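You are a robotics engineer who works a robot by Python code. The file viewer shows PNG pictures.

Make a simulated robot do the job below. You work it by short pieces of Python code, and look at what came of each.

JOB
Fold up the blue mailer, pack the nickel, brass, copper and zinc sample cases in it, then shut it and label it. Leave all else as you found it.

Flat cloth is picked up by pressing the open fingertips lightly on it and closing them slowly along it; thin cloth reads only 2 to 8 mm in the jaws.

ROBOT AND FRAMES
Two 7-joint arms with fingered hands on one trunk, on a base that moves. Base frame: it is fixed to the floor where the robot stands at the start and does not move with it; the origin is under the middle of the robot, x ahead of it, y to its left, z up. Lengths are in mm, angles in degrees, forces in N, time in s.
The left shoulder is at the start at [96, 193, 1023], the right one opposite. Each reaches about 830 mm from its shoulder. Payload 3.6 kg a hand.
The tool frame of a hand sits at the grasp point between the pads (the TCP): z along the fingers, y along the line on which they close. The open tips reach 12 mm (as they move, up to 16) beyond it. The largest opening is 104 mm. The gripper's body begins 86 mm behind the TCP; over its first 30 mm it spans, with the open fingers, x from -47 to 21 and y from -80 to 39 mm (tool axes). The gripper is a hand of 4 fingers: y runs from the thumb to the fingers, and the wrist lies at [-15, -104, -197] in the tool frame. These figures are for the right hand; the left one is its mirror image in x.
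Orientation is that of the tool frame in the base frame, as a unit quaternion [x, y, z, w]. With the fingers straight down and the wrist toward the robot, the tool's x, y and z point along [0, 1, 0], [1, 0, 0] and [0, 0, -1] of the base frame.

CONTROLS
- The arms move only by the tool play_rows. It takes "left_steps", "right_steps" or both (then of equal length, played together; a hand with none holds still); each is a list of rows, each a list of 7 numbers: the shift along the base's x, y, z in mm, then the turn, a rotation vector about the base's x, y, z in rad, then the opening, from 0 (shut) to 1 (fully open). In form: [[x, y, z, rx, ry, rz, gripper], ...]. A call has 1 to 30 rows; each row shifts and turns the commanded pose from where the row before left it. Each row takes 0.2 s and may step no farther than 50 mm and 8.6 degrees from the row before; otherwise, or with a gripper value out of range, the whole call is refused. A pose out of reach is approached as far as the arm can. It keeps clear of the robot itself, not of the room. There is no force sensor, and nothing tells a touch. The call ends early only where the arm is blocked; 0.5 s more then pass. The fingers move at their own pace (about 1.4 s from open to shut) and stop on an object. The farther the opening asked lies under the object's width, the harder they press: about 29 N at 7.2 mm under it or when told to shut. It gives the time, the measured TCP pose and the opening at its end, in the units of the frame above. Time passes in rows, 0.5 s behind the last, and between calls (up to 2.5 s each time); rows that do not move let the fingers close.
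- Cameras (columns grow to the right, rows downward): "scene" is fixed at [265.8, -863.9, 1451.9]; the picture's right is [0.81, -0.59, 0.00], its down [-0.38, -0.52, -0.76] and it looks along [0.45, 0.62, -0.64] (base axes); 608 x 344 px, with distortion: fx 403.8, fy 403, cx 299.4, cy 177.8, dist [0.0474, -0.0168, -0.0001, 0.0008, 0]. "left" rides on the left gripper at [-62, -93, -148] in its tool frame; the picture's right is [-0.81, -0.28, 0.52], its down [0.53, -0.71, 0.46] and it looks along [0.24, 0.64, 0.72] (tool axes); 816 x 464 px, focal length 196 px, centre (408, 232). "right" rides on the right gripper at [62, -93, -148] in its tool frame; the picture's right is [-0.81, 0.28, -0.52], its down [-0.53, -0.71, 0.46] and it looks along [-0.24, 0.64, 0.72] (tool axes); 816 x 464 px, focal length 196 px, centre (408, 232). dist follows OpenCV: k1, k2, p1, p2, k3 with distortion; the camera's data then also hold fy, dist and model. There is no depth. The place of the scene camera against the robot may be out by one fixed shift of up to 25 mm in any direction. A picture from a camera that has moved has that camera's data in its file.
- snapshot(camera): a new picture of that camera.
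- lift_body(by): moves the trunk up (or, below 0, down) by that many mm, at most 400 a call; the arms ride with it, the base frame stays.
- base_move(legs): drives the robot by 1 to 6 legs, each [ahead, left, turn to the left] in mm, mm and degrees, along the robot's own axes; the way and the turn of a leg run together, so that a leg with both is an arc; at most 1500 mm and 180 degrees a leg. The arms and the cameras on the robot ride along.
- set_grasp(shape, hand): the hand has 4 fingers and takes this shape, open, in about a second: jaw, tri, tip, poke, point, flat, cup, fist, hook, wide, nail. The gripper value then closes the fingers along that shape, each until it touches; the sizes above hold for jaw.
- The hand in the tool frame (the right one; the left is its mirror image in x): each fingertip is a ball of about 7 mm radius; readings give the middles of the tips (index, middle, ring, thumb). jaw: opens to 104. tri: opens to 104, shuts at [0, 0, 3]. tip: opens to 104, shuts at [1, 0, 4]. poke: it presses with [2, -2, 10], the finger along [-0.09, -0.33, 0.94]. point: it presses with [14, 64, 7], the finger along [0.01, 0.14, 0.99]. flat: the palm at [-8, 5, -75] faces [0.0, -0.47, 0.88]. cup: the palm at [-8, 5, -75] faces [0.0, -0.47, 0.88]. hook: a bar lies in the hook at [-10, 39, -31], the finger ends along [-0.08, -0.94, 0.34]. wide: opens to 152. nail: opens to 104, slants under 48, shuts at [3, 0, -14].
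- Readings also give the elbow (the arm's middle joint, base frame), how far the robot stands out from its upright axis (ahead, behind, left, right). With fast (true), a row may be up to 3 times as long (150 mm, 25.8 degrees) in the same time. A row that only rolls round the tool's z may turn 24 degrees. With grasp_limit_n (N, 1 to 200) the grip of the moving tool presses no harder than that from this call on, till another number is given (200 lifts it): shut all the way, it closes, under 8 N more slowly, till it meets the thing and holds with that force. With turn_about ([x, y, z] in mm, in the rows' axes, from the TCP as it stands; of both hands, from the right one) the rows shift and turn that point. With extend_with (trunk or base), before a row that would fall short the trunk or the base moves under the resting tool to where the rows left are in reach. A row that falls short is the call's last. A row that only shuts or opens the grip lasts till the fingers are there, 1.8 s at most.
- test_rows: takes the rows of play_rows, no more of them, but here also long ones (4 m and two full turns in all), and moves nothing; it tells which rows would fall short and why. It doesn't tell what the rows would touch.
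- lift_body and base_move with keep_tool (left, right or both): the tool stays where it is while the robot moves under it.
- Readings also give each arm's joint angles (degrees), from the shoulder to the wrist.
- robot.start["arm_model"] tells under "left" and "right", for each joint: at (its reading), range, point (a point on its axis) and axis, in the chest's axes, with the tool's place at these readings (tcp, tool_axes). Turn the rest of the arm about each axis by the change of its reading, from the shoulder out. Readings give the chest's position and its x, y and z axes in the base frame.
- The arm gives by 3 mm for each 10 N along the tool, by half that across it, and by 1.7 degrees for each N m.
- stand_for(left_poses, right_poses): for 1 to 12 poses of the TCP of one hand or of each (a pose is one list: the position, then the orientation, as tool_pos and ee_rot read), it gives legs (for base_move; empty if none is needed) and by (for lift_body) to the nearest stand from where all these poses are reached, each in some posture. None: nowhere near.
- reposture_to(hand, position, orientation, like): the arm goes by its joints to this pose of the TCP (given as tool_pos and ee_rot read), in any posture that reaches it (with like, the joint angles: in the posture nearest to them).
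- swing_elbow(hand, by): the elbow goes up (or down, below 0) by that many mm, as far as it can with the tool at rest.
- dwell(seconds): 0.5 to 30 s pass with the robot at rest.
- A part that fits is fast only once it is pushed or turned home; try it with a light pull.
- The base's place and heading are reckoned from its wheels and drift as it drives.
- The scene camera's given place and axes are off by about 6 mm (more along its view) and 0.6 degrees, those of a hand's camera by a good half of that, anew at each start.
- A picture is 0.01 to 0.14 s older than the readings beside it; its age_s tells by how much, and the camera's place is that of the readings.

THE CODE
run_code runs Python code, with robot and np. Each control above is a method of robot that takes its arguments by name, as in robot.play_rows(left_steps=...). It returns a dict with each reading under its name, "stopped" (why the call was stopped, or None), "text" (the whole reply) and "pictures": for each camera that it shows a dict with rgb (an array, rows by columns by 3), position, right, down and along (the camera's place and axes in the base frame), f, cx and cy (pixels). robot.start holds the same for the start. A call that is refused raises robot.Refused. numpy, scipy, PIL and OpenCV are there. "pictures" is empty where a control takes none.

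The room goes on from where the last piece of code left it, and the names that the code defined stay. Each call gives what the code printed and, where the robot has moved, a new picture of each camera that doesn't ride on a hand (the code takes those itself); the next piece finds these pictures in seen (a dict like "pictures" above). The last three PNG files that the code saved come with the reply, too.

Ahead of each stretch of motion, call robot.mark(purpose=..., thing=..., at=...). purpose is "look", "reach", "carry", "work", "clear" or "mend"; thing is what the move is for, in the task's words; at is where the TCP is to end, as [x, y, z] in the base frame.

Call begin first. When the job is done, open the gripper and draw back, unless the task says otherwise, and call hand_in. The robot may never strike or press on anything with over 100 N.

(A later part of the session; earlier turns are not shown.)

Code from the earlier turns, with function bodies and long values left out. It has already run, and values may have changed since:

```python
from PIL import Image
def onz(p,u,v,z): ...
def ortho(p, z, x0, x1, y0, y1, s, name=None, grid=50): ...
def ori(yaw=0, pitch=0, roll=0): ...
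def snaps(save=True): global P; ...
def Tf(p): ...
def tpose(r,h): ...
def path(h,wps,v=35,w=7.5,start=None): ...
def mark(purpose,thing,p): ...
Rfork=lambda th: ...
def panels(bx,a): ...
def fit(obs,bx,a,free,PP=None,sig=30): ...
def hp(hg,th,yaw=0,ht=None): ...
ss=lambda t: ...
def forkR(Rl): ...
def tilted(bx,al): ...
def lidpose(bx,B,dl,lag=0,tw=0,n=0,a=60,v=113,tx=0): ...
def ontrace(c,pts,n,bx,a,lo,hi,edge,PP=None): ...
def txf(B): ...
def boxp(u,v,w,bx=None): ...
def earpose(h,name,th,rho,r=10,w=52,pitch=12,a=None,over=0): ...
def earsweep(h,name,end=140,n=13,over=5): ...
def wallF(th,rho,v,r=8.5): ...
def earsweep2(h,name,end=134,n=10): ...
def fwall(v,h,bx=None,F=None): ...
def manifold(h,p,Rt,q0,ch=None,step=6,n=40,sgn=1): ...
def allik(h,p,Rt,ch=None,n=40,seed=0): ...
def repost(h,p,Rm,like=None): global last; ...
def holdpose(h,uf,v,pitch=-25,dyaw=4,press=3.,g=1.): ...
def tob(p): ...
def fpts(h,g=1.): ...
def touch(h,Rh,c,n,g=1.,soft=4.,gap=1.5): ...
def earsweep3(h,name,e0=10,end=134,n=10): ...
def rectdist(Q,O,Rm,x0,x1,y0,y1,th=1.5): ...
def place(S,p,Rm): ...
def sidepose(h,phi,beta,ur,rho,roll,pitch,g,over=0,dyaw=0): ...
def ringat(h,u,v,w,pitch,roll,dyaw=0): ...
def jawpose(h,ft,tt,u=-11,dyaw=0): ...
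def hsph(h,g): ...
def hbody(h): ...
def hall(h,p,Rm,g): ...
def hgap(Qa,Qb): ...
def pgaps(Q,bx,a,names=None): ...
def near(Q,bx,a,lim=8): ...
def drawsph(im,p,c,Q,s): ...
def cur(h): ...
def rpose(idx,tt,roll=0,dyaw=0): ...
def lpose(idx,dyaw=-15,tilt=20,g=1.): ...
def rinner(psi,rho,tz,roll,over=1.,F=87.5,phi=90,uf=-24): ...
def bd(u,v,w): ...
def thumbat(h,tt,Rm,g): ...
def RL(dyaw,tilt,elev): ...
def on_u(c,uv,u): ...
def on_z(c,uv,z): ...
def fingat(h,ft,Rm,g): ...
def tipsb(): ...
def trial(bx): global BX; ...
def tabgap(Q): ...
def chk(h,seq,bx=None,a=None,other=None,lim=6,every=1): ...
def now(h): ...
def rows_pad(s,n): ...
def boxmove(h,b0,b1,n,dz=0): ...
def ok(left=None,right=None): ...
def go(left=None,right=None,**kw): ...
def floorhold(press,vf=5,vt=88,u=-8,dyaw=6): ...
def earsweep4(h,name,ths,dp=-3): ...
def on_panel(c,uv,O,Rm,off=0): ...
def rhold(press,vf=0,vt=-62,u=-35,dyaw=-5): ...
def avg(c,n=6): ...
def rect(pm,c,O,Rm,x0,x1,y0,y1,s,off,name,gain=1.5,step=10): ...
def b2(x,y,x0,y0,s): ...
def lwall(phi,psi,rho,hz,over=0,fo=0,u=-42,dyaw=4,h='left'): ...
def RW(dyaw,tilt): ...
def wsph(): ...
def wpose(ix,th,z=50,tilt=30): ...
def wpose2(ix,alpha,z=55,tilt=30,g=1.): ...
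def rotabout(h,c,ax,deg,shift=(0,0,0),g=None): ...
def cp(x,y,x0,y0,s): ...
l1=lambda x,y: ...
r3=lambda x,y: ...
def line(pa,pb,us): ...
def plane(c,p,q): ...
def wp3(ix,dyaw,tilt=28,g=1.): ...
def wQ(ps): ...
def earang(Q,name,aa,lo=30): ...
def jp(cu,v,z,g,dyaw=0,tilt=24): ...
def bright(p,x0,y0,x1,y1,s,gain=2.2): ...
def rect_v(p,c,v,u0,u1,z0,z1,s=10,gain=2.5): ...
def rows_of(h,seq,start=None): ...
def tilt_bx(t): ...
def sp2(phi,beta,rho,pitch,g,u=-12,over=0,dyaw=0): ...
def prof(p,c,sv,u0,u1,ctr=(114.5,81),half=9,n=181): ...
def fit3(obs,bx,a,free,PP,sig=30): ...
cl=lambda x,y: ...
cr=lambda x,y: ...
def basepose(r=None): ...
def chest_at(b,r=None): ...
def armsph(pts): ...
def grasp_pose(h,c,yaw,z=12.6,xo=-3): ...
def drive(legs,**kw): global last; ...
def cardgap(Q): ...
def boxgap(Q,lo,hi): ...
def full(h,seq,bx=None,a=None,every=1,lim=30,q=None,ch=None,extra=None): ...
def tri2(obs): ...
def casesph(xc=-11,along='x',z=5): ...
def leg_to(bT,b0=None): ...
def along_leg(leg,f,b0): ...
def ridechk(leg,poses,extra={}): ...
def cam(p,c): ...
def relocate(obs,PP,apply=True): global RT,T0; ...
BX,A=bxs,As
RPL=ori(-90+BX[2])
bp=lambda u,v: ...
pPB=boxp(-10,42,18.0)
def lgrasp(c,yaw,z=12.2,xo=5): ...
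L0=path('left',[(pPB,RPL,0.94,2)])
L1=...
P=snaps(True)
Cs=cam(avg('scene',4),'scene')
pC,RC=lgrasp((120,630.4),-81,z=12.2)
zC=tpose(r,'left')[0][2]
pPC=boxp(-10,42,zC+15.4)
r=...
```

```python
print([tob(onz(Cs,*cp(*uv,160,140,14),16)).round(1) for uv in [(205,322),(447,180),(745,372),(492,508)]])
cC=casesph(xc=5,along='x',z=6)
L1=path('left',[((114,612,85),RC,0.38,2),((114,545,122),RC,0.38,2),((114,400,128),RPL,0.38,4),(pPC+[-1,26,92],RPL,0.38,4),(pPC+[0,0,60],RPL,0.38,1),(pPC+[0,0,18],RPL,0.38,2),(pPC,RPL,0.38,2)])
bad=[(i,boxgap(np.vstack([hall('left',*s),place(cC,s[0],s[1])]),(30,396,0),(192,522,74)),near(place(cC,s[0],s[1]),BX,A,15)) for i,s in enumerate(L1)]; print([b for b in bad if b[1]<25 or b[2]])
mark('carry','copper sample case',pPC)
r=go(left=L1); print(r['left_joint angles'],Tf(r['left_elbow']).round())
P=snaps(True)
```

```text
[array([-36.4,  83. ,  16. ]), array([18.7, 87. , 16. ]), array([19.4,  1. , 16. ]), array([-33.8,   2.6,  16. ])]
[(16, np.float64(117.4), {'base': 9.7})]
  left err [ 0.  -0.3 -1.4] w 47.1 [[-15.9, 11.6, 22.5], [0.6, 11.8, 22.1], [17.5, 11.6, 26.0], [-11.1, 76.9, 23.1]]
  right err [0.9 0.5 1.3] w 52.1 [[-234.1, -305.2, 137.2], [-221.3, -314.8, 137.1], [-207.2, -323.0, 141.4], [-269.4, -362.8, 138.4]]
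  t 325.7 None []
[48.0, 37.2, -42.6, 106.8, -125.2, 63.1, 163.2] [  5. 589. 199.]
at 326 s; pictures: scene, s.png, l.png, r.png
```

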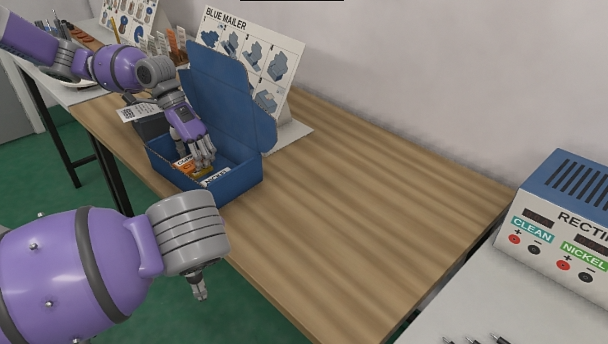

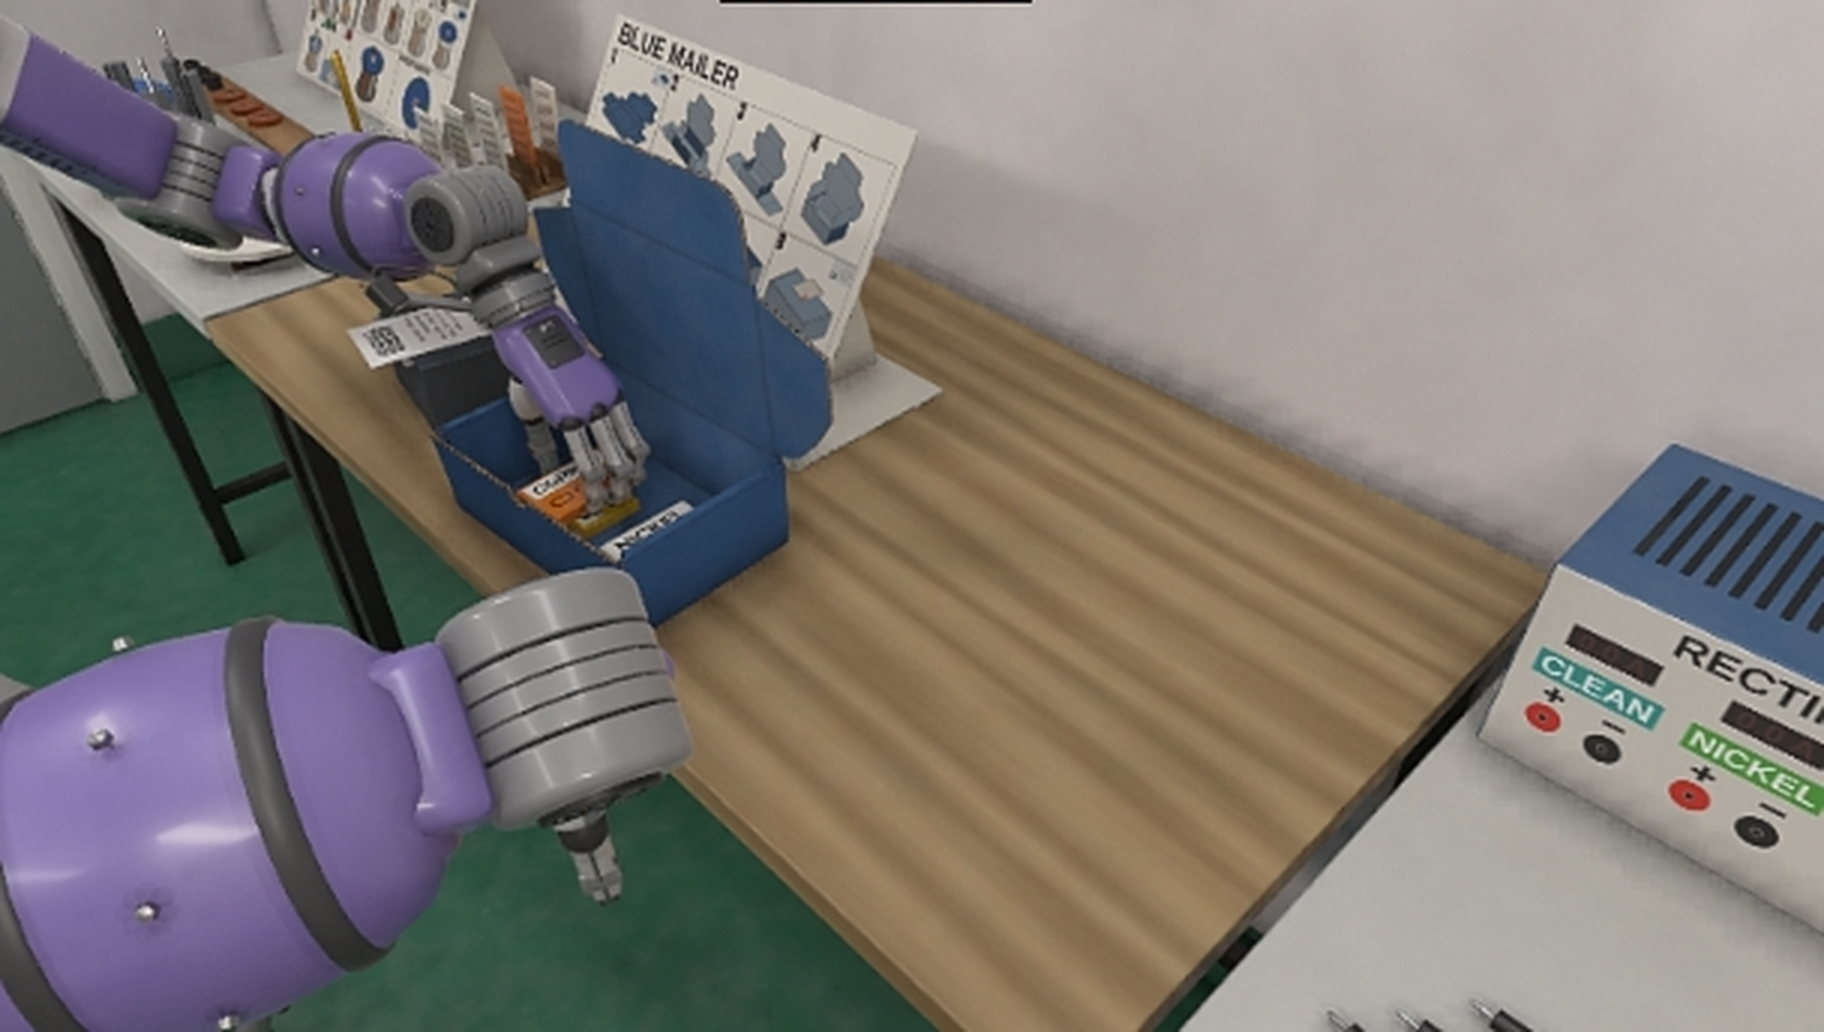

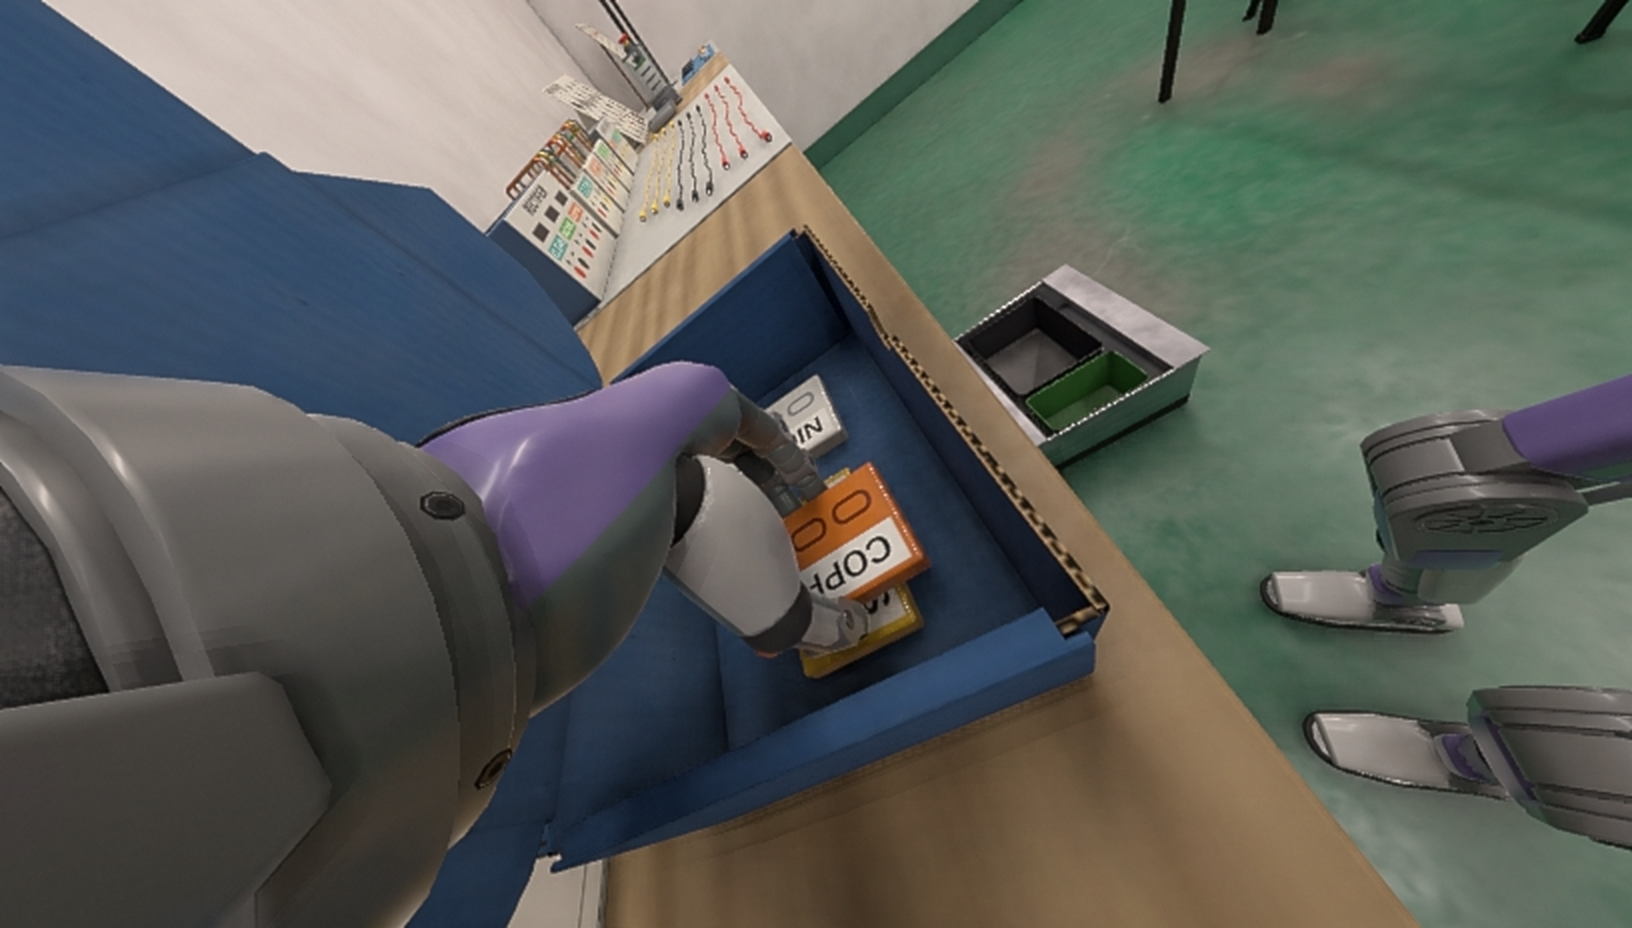

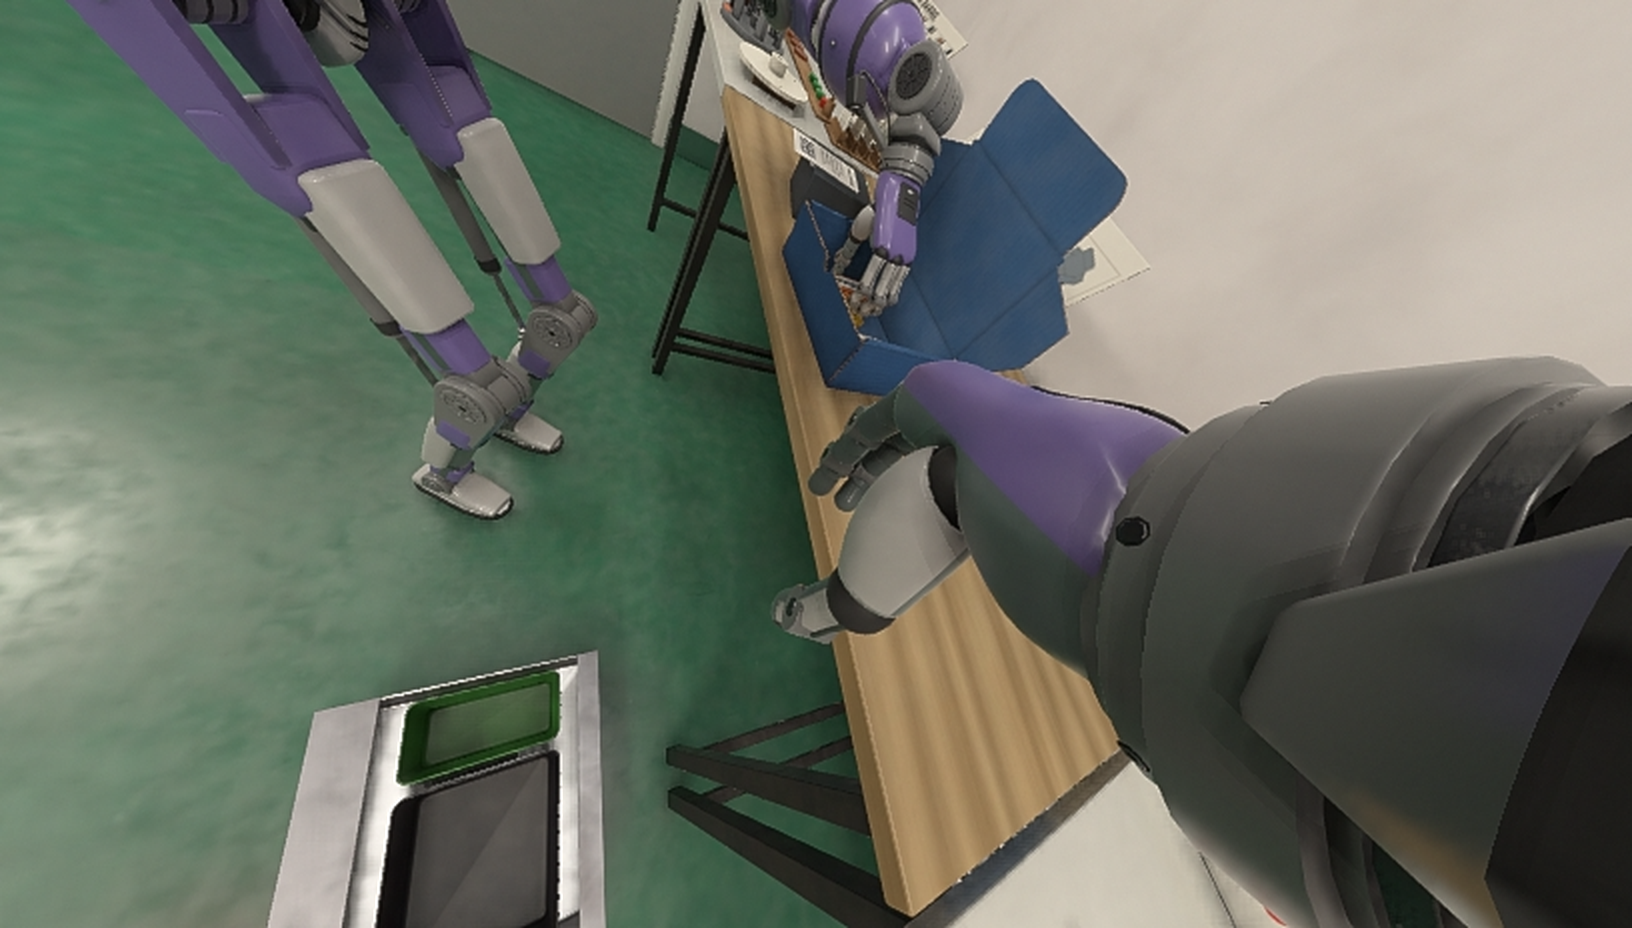

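```python
pZ,RZ=lgrasp((273.7,646.5),-48)
L1=path('left',[(pPC+[0,0,1],RPL,0.66,2),(pPC+[0,0,40],RPL,0.68,2),(pPC+[0,6,82],RPL,0.7,1),(pPC+[2,45,98],RPL,0.72,1),((120,420,128),ori(-80),0.72,4),((190,590,112),ori(-60),0.72,5),(pZ+[-12,-4,52],RZ,0.72,3),(pZ+[0,0,26],RZ,0.72,1)])
chk('left',L1,lim=10); print([(i,cardgap(hall('left',*s)),boxgap(hall('left',*s),(30,396,0),(192,522,74))) for i,s in enumerate(L1) if i>8])
mark('reach','zinc sample case',pZ)
r=go(left=L1); print(r['left_joint angles'],Tf(r['left_elbow']).round())
P=snaps(True)
ortho(cam(P['left'],'left'),11,190,360,560,730,6,'a.png')
print(tpose(r,'left')[0].round(1))
```

```text
[(9, np.float64(154.0), np.float64(44.2)), (10, np.float64(145.3), np.float64(42.2)), (11, np.float64(131.7), np.float64(40.1)), (12, np.float64(114.5), np.float64(36.7)), (13, np.float64(95.3), np.float64(32.8)), (14, np.float64(76.5), np.float64(39.0)), (15, np.float64(60.2), np.float64(60.6)), (16, np.float64(47.7), np.float64(89.5)), (17, np.float64(38.4), np.float64(114.0)), (18, np.float64(36.6), np.float64(125.4))]
  left err [ 1.9 -0.2  0.5] w 77.4 [[200.3, 420.0, 34.4], [213.0, 430.0, 34.6], [226.8, 440.2, 38.5], [147.9, 494.4, 35.8]]
  right err [0.8 0.3 1.2] w 52.1 [[-234.2, -305.4, 137.1], [-221.4, -315.0, 137.0], [-207.3, -323.1, 141.3], [-269.5, -363.0, 138.3]]
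  t 330.8 None []
[44.0, 88.5, -58.0, 78.1, -39.4, 29.3, 111.9] [-25. 758. 402.]
[271.9 643.   38.7]
at 331 s; pictures: scene, l.png, r.png, a.png
```

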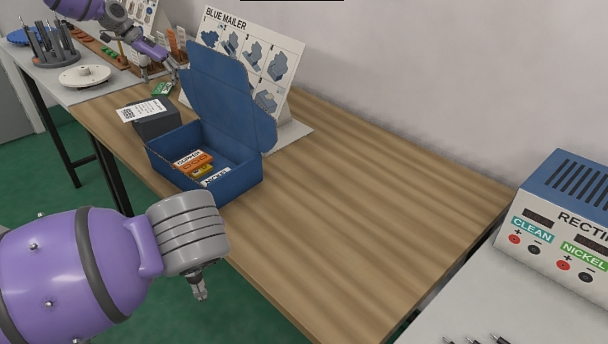

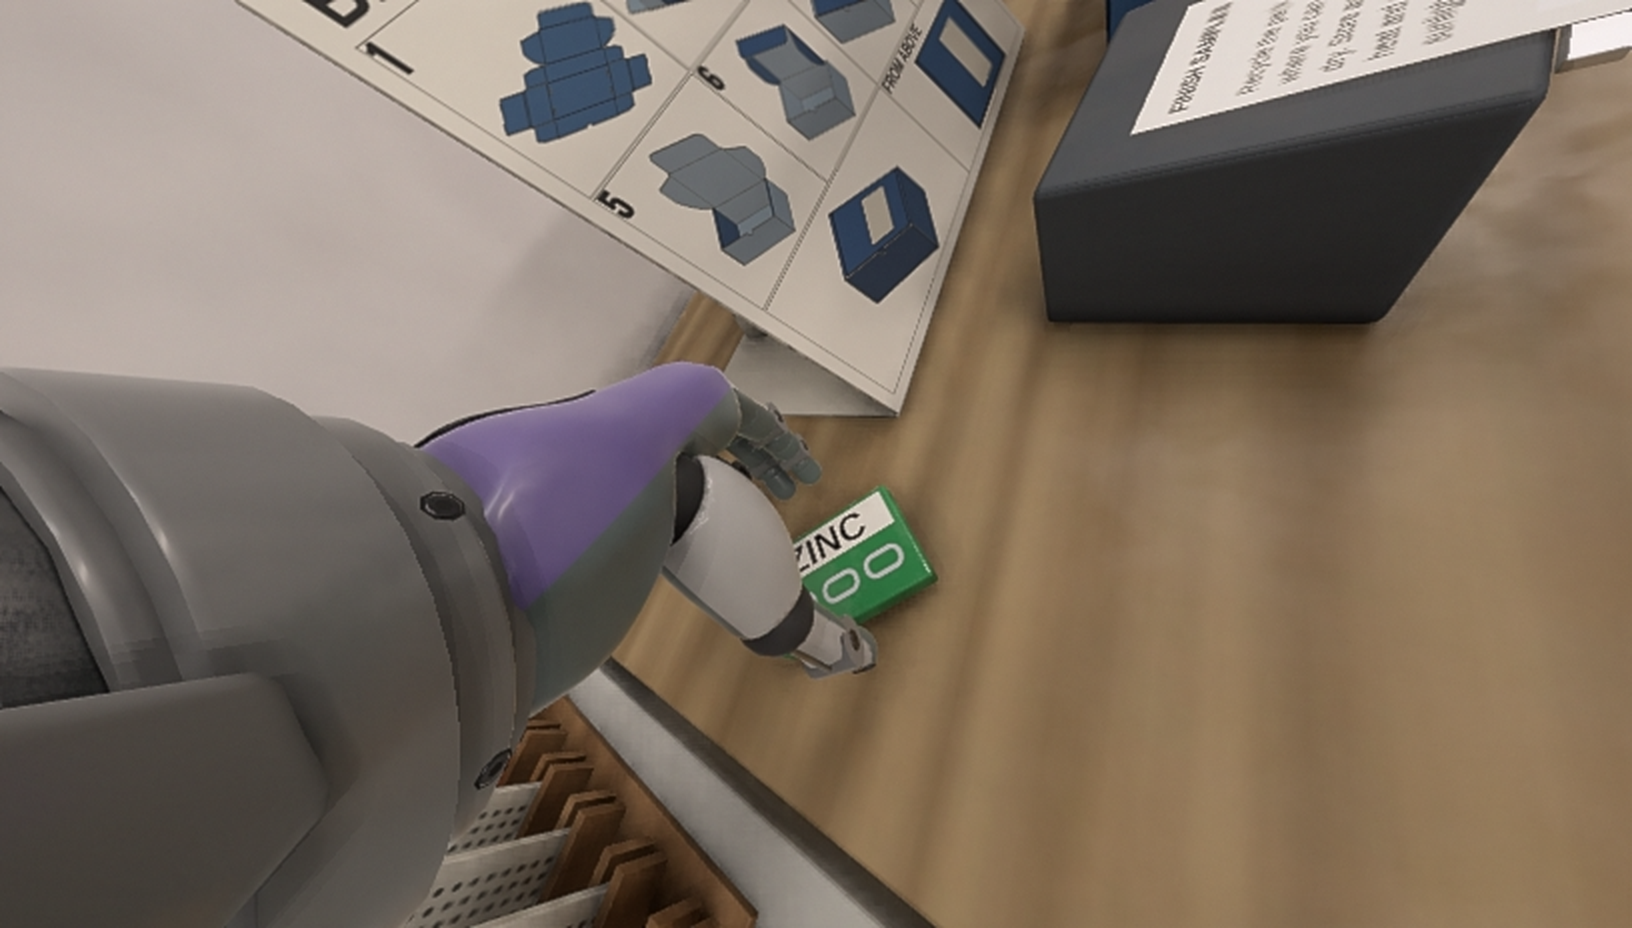

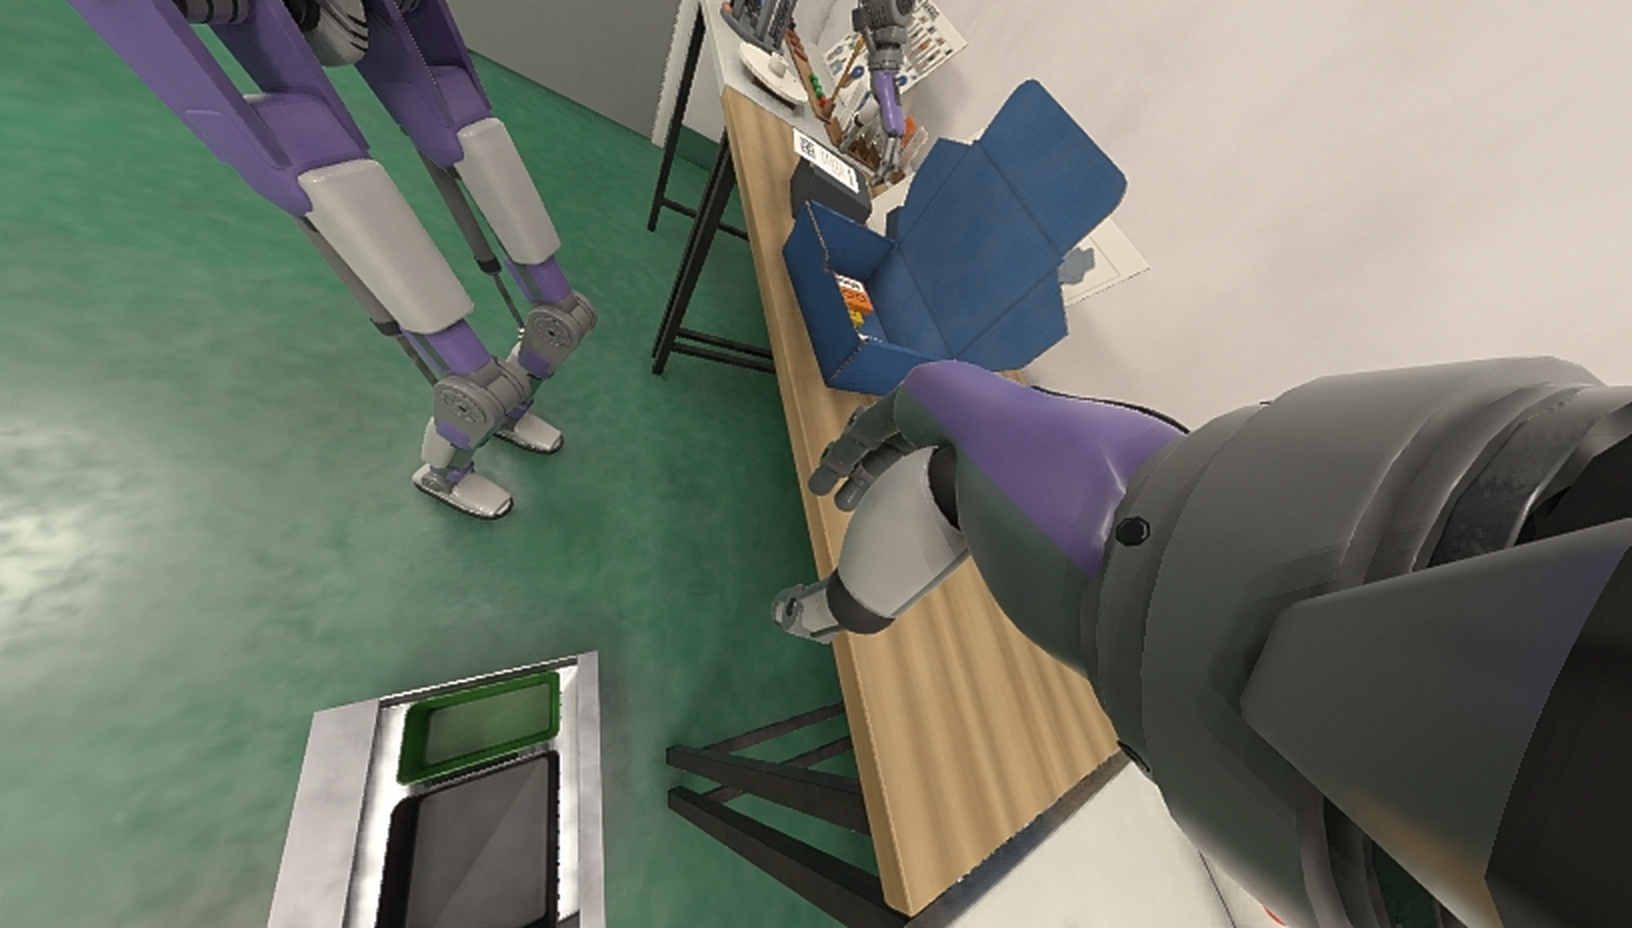

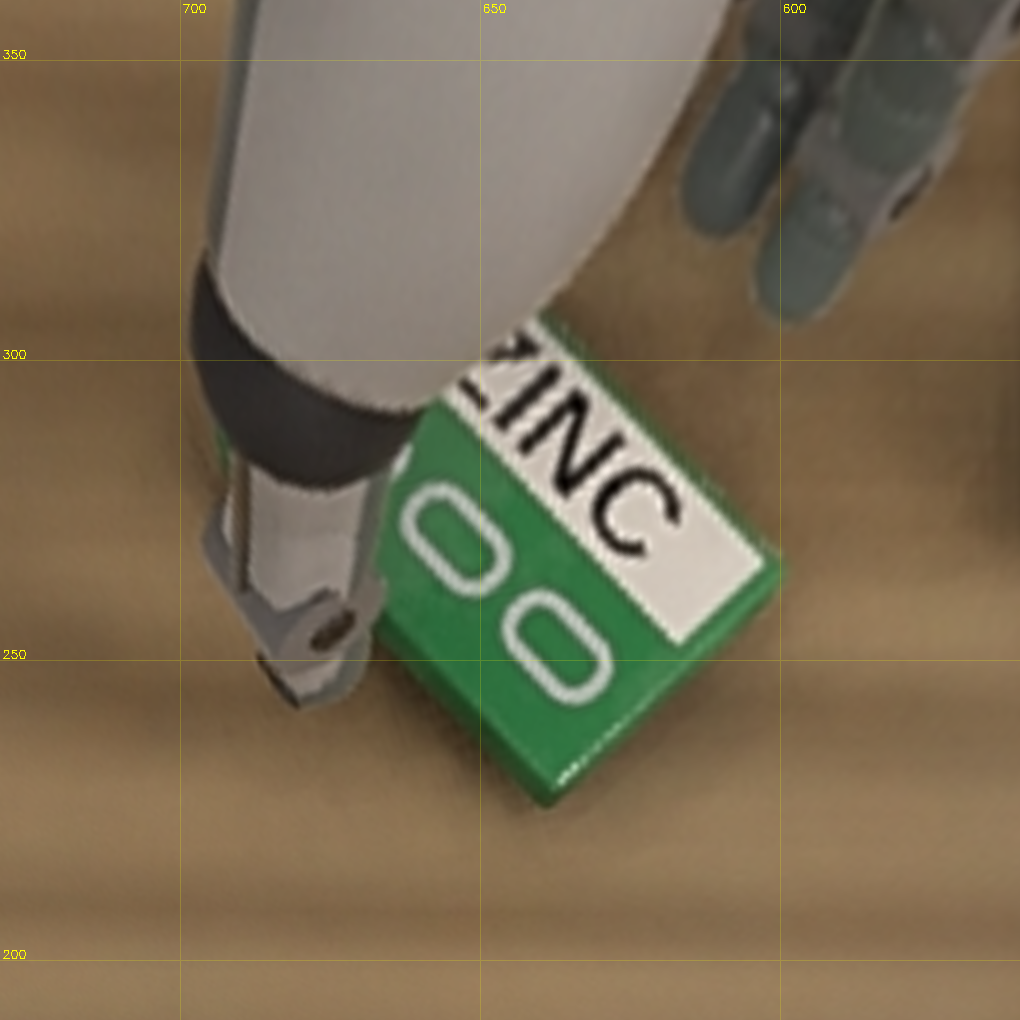

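```python
pZ,RZ=lgrasp((275,648),-46.2,z=11.8)
mark('reach','zinc sample case',pZ)
r=go(left=path('left',[(pZ,RZ,0.72,2),(pZ,RZ,0.38,1)]),grasp_limit_n=12)
zZ=tpose(r,'left')[0][2]; print('z',zZ)
pPZ=boxp(-10,42,zZ+25.3)
if 44<r['left_gripper_width']<56:
    mark('carry','zinc sample case',pPZ)
    L1=path('left',[(pZ+[-3,-1,22],RZ,0.38,2),((235,628,85),ori(-52),0.38,2),((160,560,124),ori(-66),0.38,3)])
    L2=path('left',[((116,400,130),ori(-83),0.38,4),(pPZ+[-1,26,84],RPL,0.38,4),(pPZ+[0,0,52],RPL,0.38,1),(pPZ+[0,0,16],RPL,0.38,2),(pPZ,RPL,0.38,2)],start=L1[-1])
    print([(i,cardgap(np.vstack([hall('left',*s),place(cC,s[0],s[1])])),boxgap(np.vstack([hall('left',*s),place(cC,s[0],s[1])]),(30,396,0),(192,522,74))) for i,s in enumerate(L1+L2) if i<10])
    chk('left',L2,lim=10)
    r=go(left=L1[:2])
    p_=avg('left',2); Image.fromarray(np.asarray(bright(p_,340,200,480,350,6,1.3))).save('b.png')
```

```text
left err [ 0.1 -0.1  1.1] w 50.5 [[192.7, 432.0, 9.8], [205.1, 442.9, 8.8], [216.7, 454.3, 12.4], [153.7, 487.3, 9.6]]
  right err [1.1 0.5 1.1] w 52.1 [[-233.9, -305.2, 137.0], [-221.1, -314.9, 136.9], [-207.0, -323.0, 141.2], [-269.2, -362.8, 138.2]]
  t 332.6 None []
z 12.899999999999975
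[(0, np.float64(44.4), np.float64(102.6)), (1, np.float64(45.4), np.float64(100.6)), (2, np.float64(49.8), np.float64(88.3)), (3, np.float64(61.6), np.float64(68.9)), (4, np.float64(70.6), np.float64(52.2)), (5, np.float64(83.3), np.float64(41.2)), (6, np.float64(103.8), np.float64(36.9)), (7, np.float64(118.3), np.float64(39.3)), (8, np.float64(131.1), np.float64(41.1)), (9, np.float64(141.0), np.float64(42.2))]
  left err [ 0.7  0.  -1.2] w 48.1 [[188.2, 433.5, 28.9], [201.2, 444.4, 28.9], [214.5, 454.0, 32.4], [150.7, 486.4, 28.7]]
  right err [1.1 0.5 1.1] w 52.1 [[-233.9, -305.2, 137.0], [-221.1, -314.9, 136.9], [-207.0, -323.0, 141.2], [-269.2, -362.8, 138.2]]
  t 333.9 None []
at 334 s; pictures: scene, b.png
```

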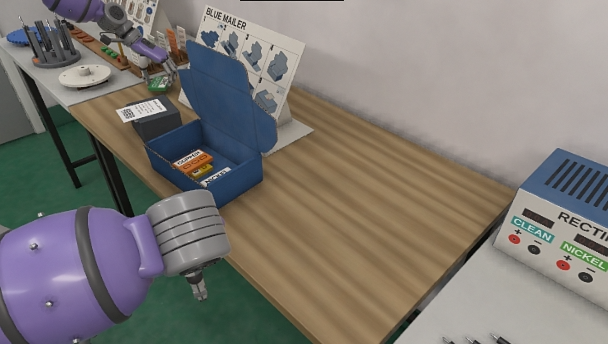

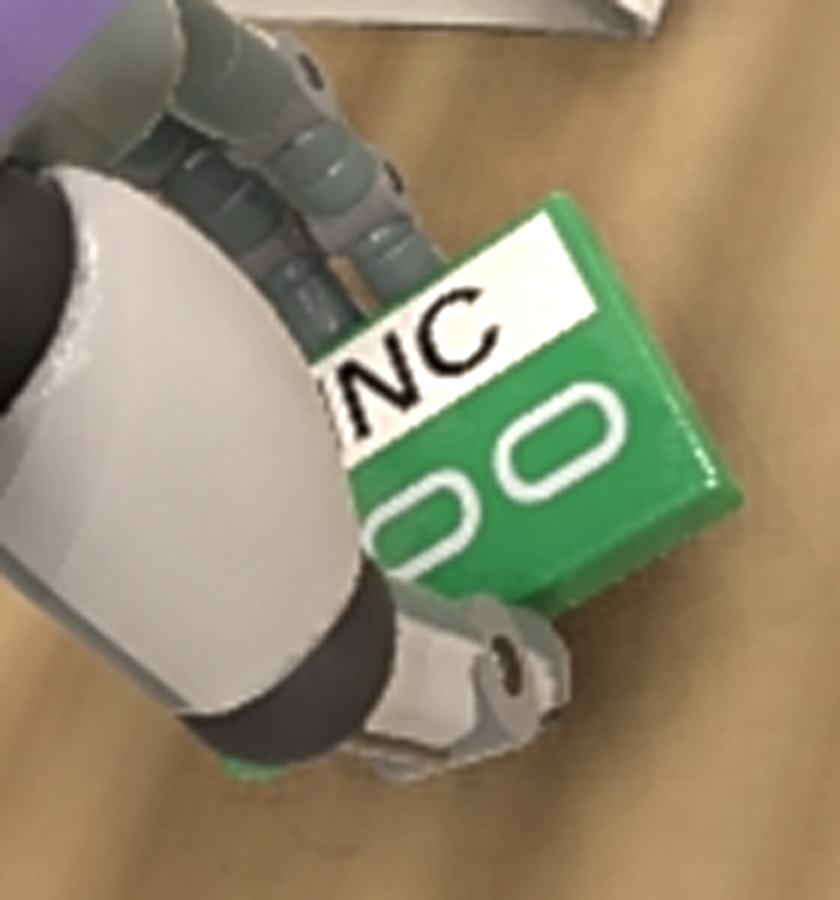

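```python
mark('carry','zinc sample case',pPZ)
r=go(left=L1[2:]+L2); print(r['left_joint angles'],Tf(r['left_elbow']).round())
P=snaps(True); P16=P
```

```text
left err [-0.3  0.8  1.4] w 47.7 [[-15.4, 13.3, 36.4], [0.1, 11.8, 35.4], [17.2, 12.8, 39.5], [-10.2, 77.6, 35.8]]
  right err [0.8 0.5 1.2] w 52.1 [[-234.2, -305.2, 137.1], [-221.4, -314.8, 137.0], [-207.3, -322.9, 141.3], [-269.5, -362.8, 138.3]]
  t 338.2 None []
[48.1, 37.0, -40.8, 108.6, -125.1, 65.7, 163.7] [  9. 588. 198.]
at 338 s; pictures: scene, s.png, l.png, r.png
```

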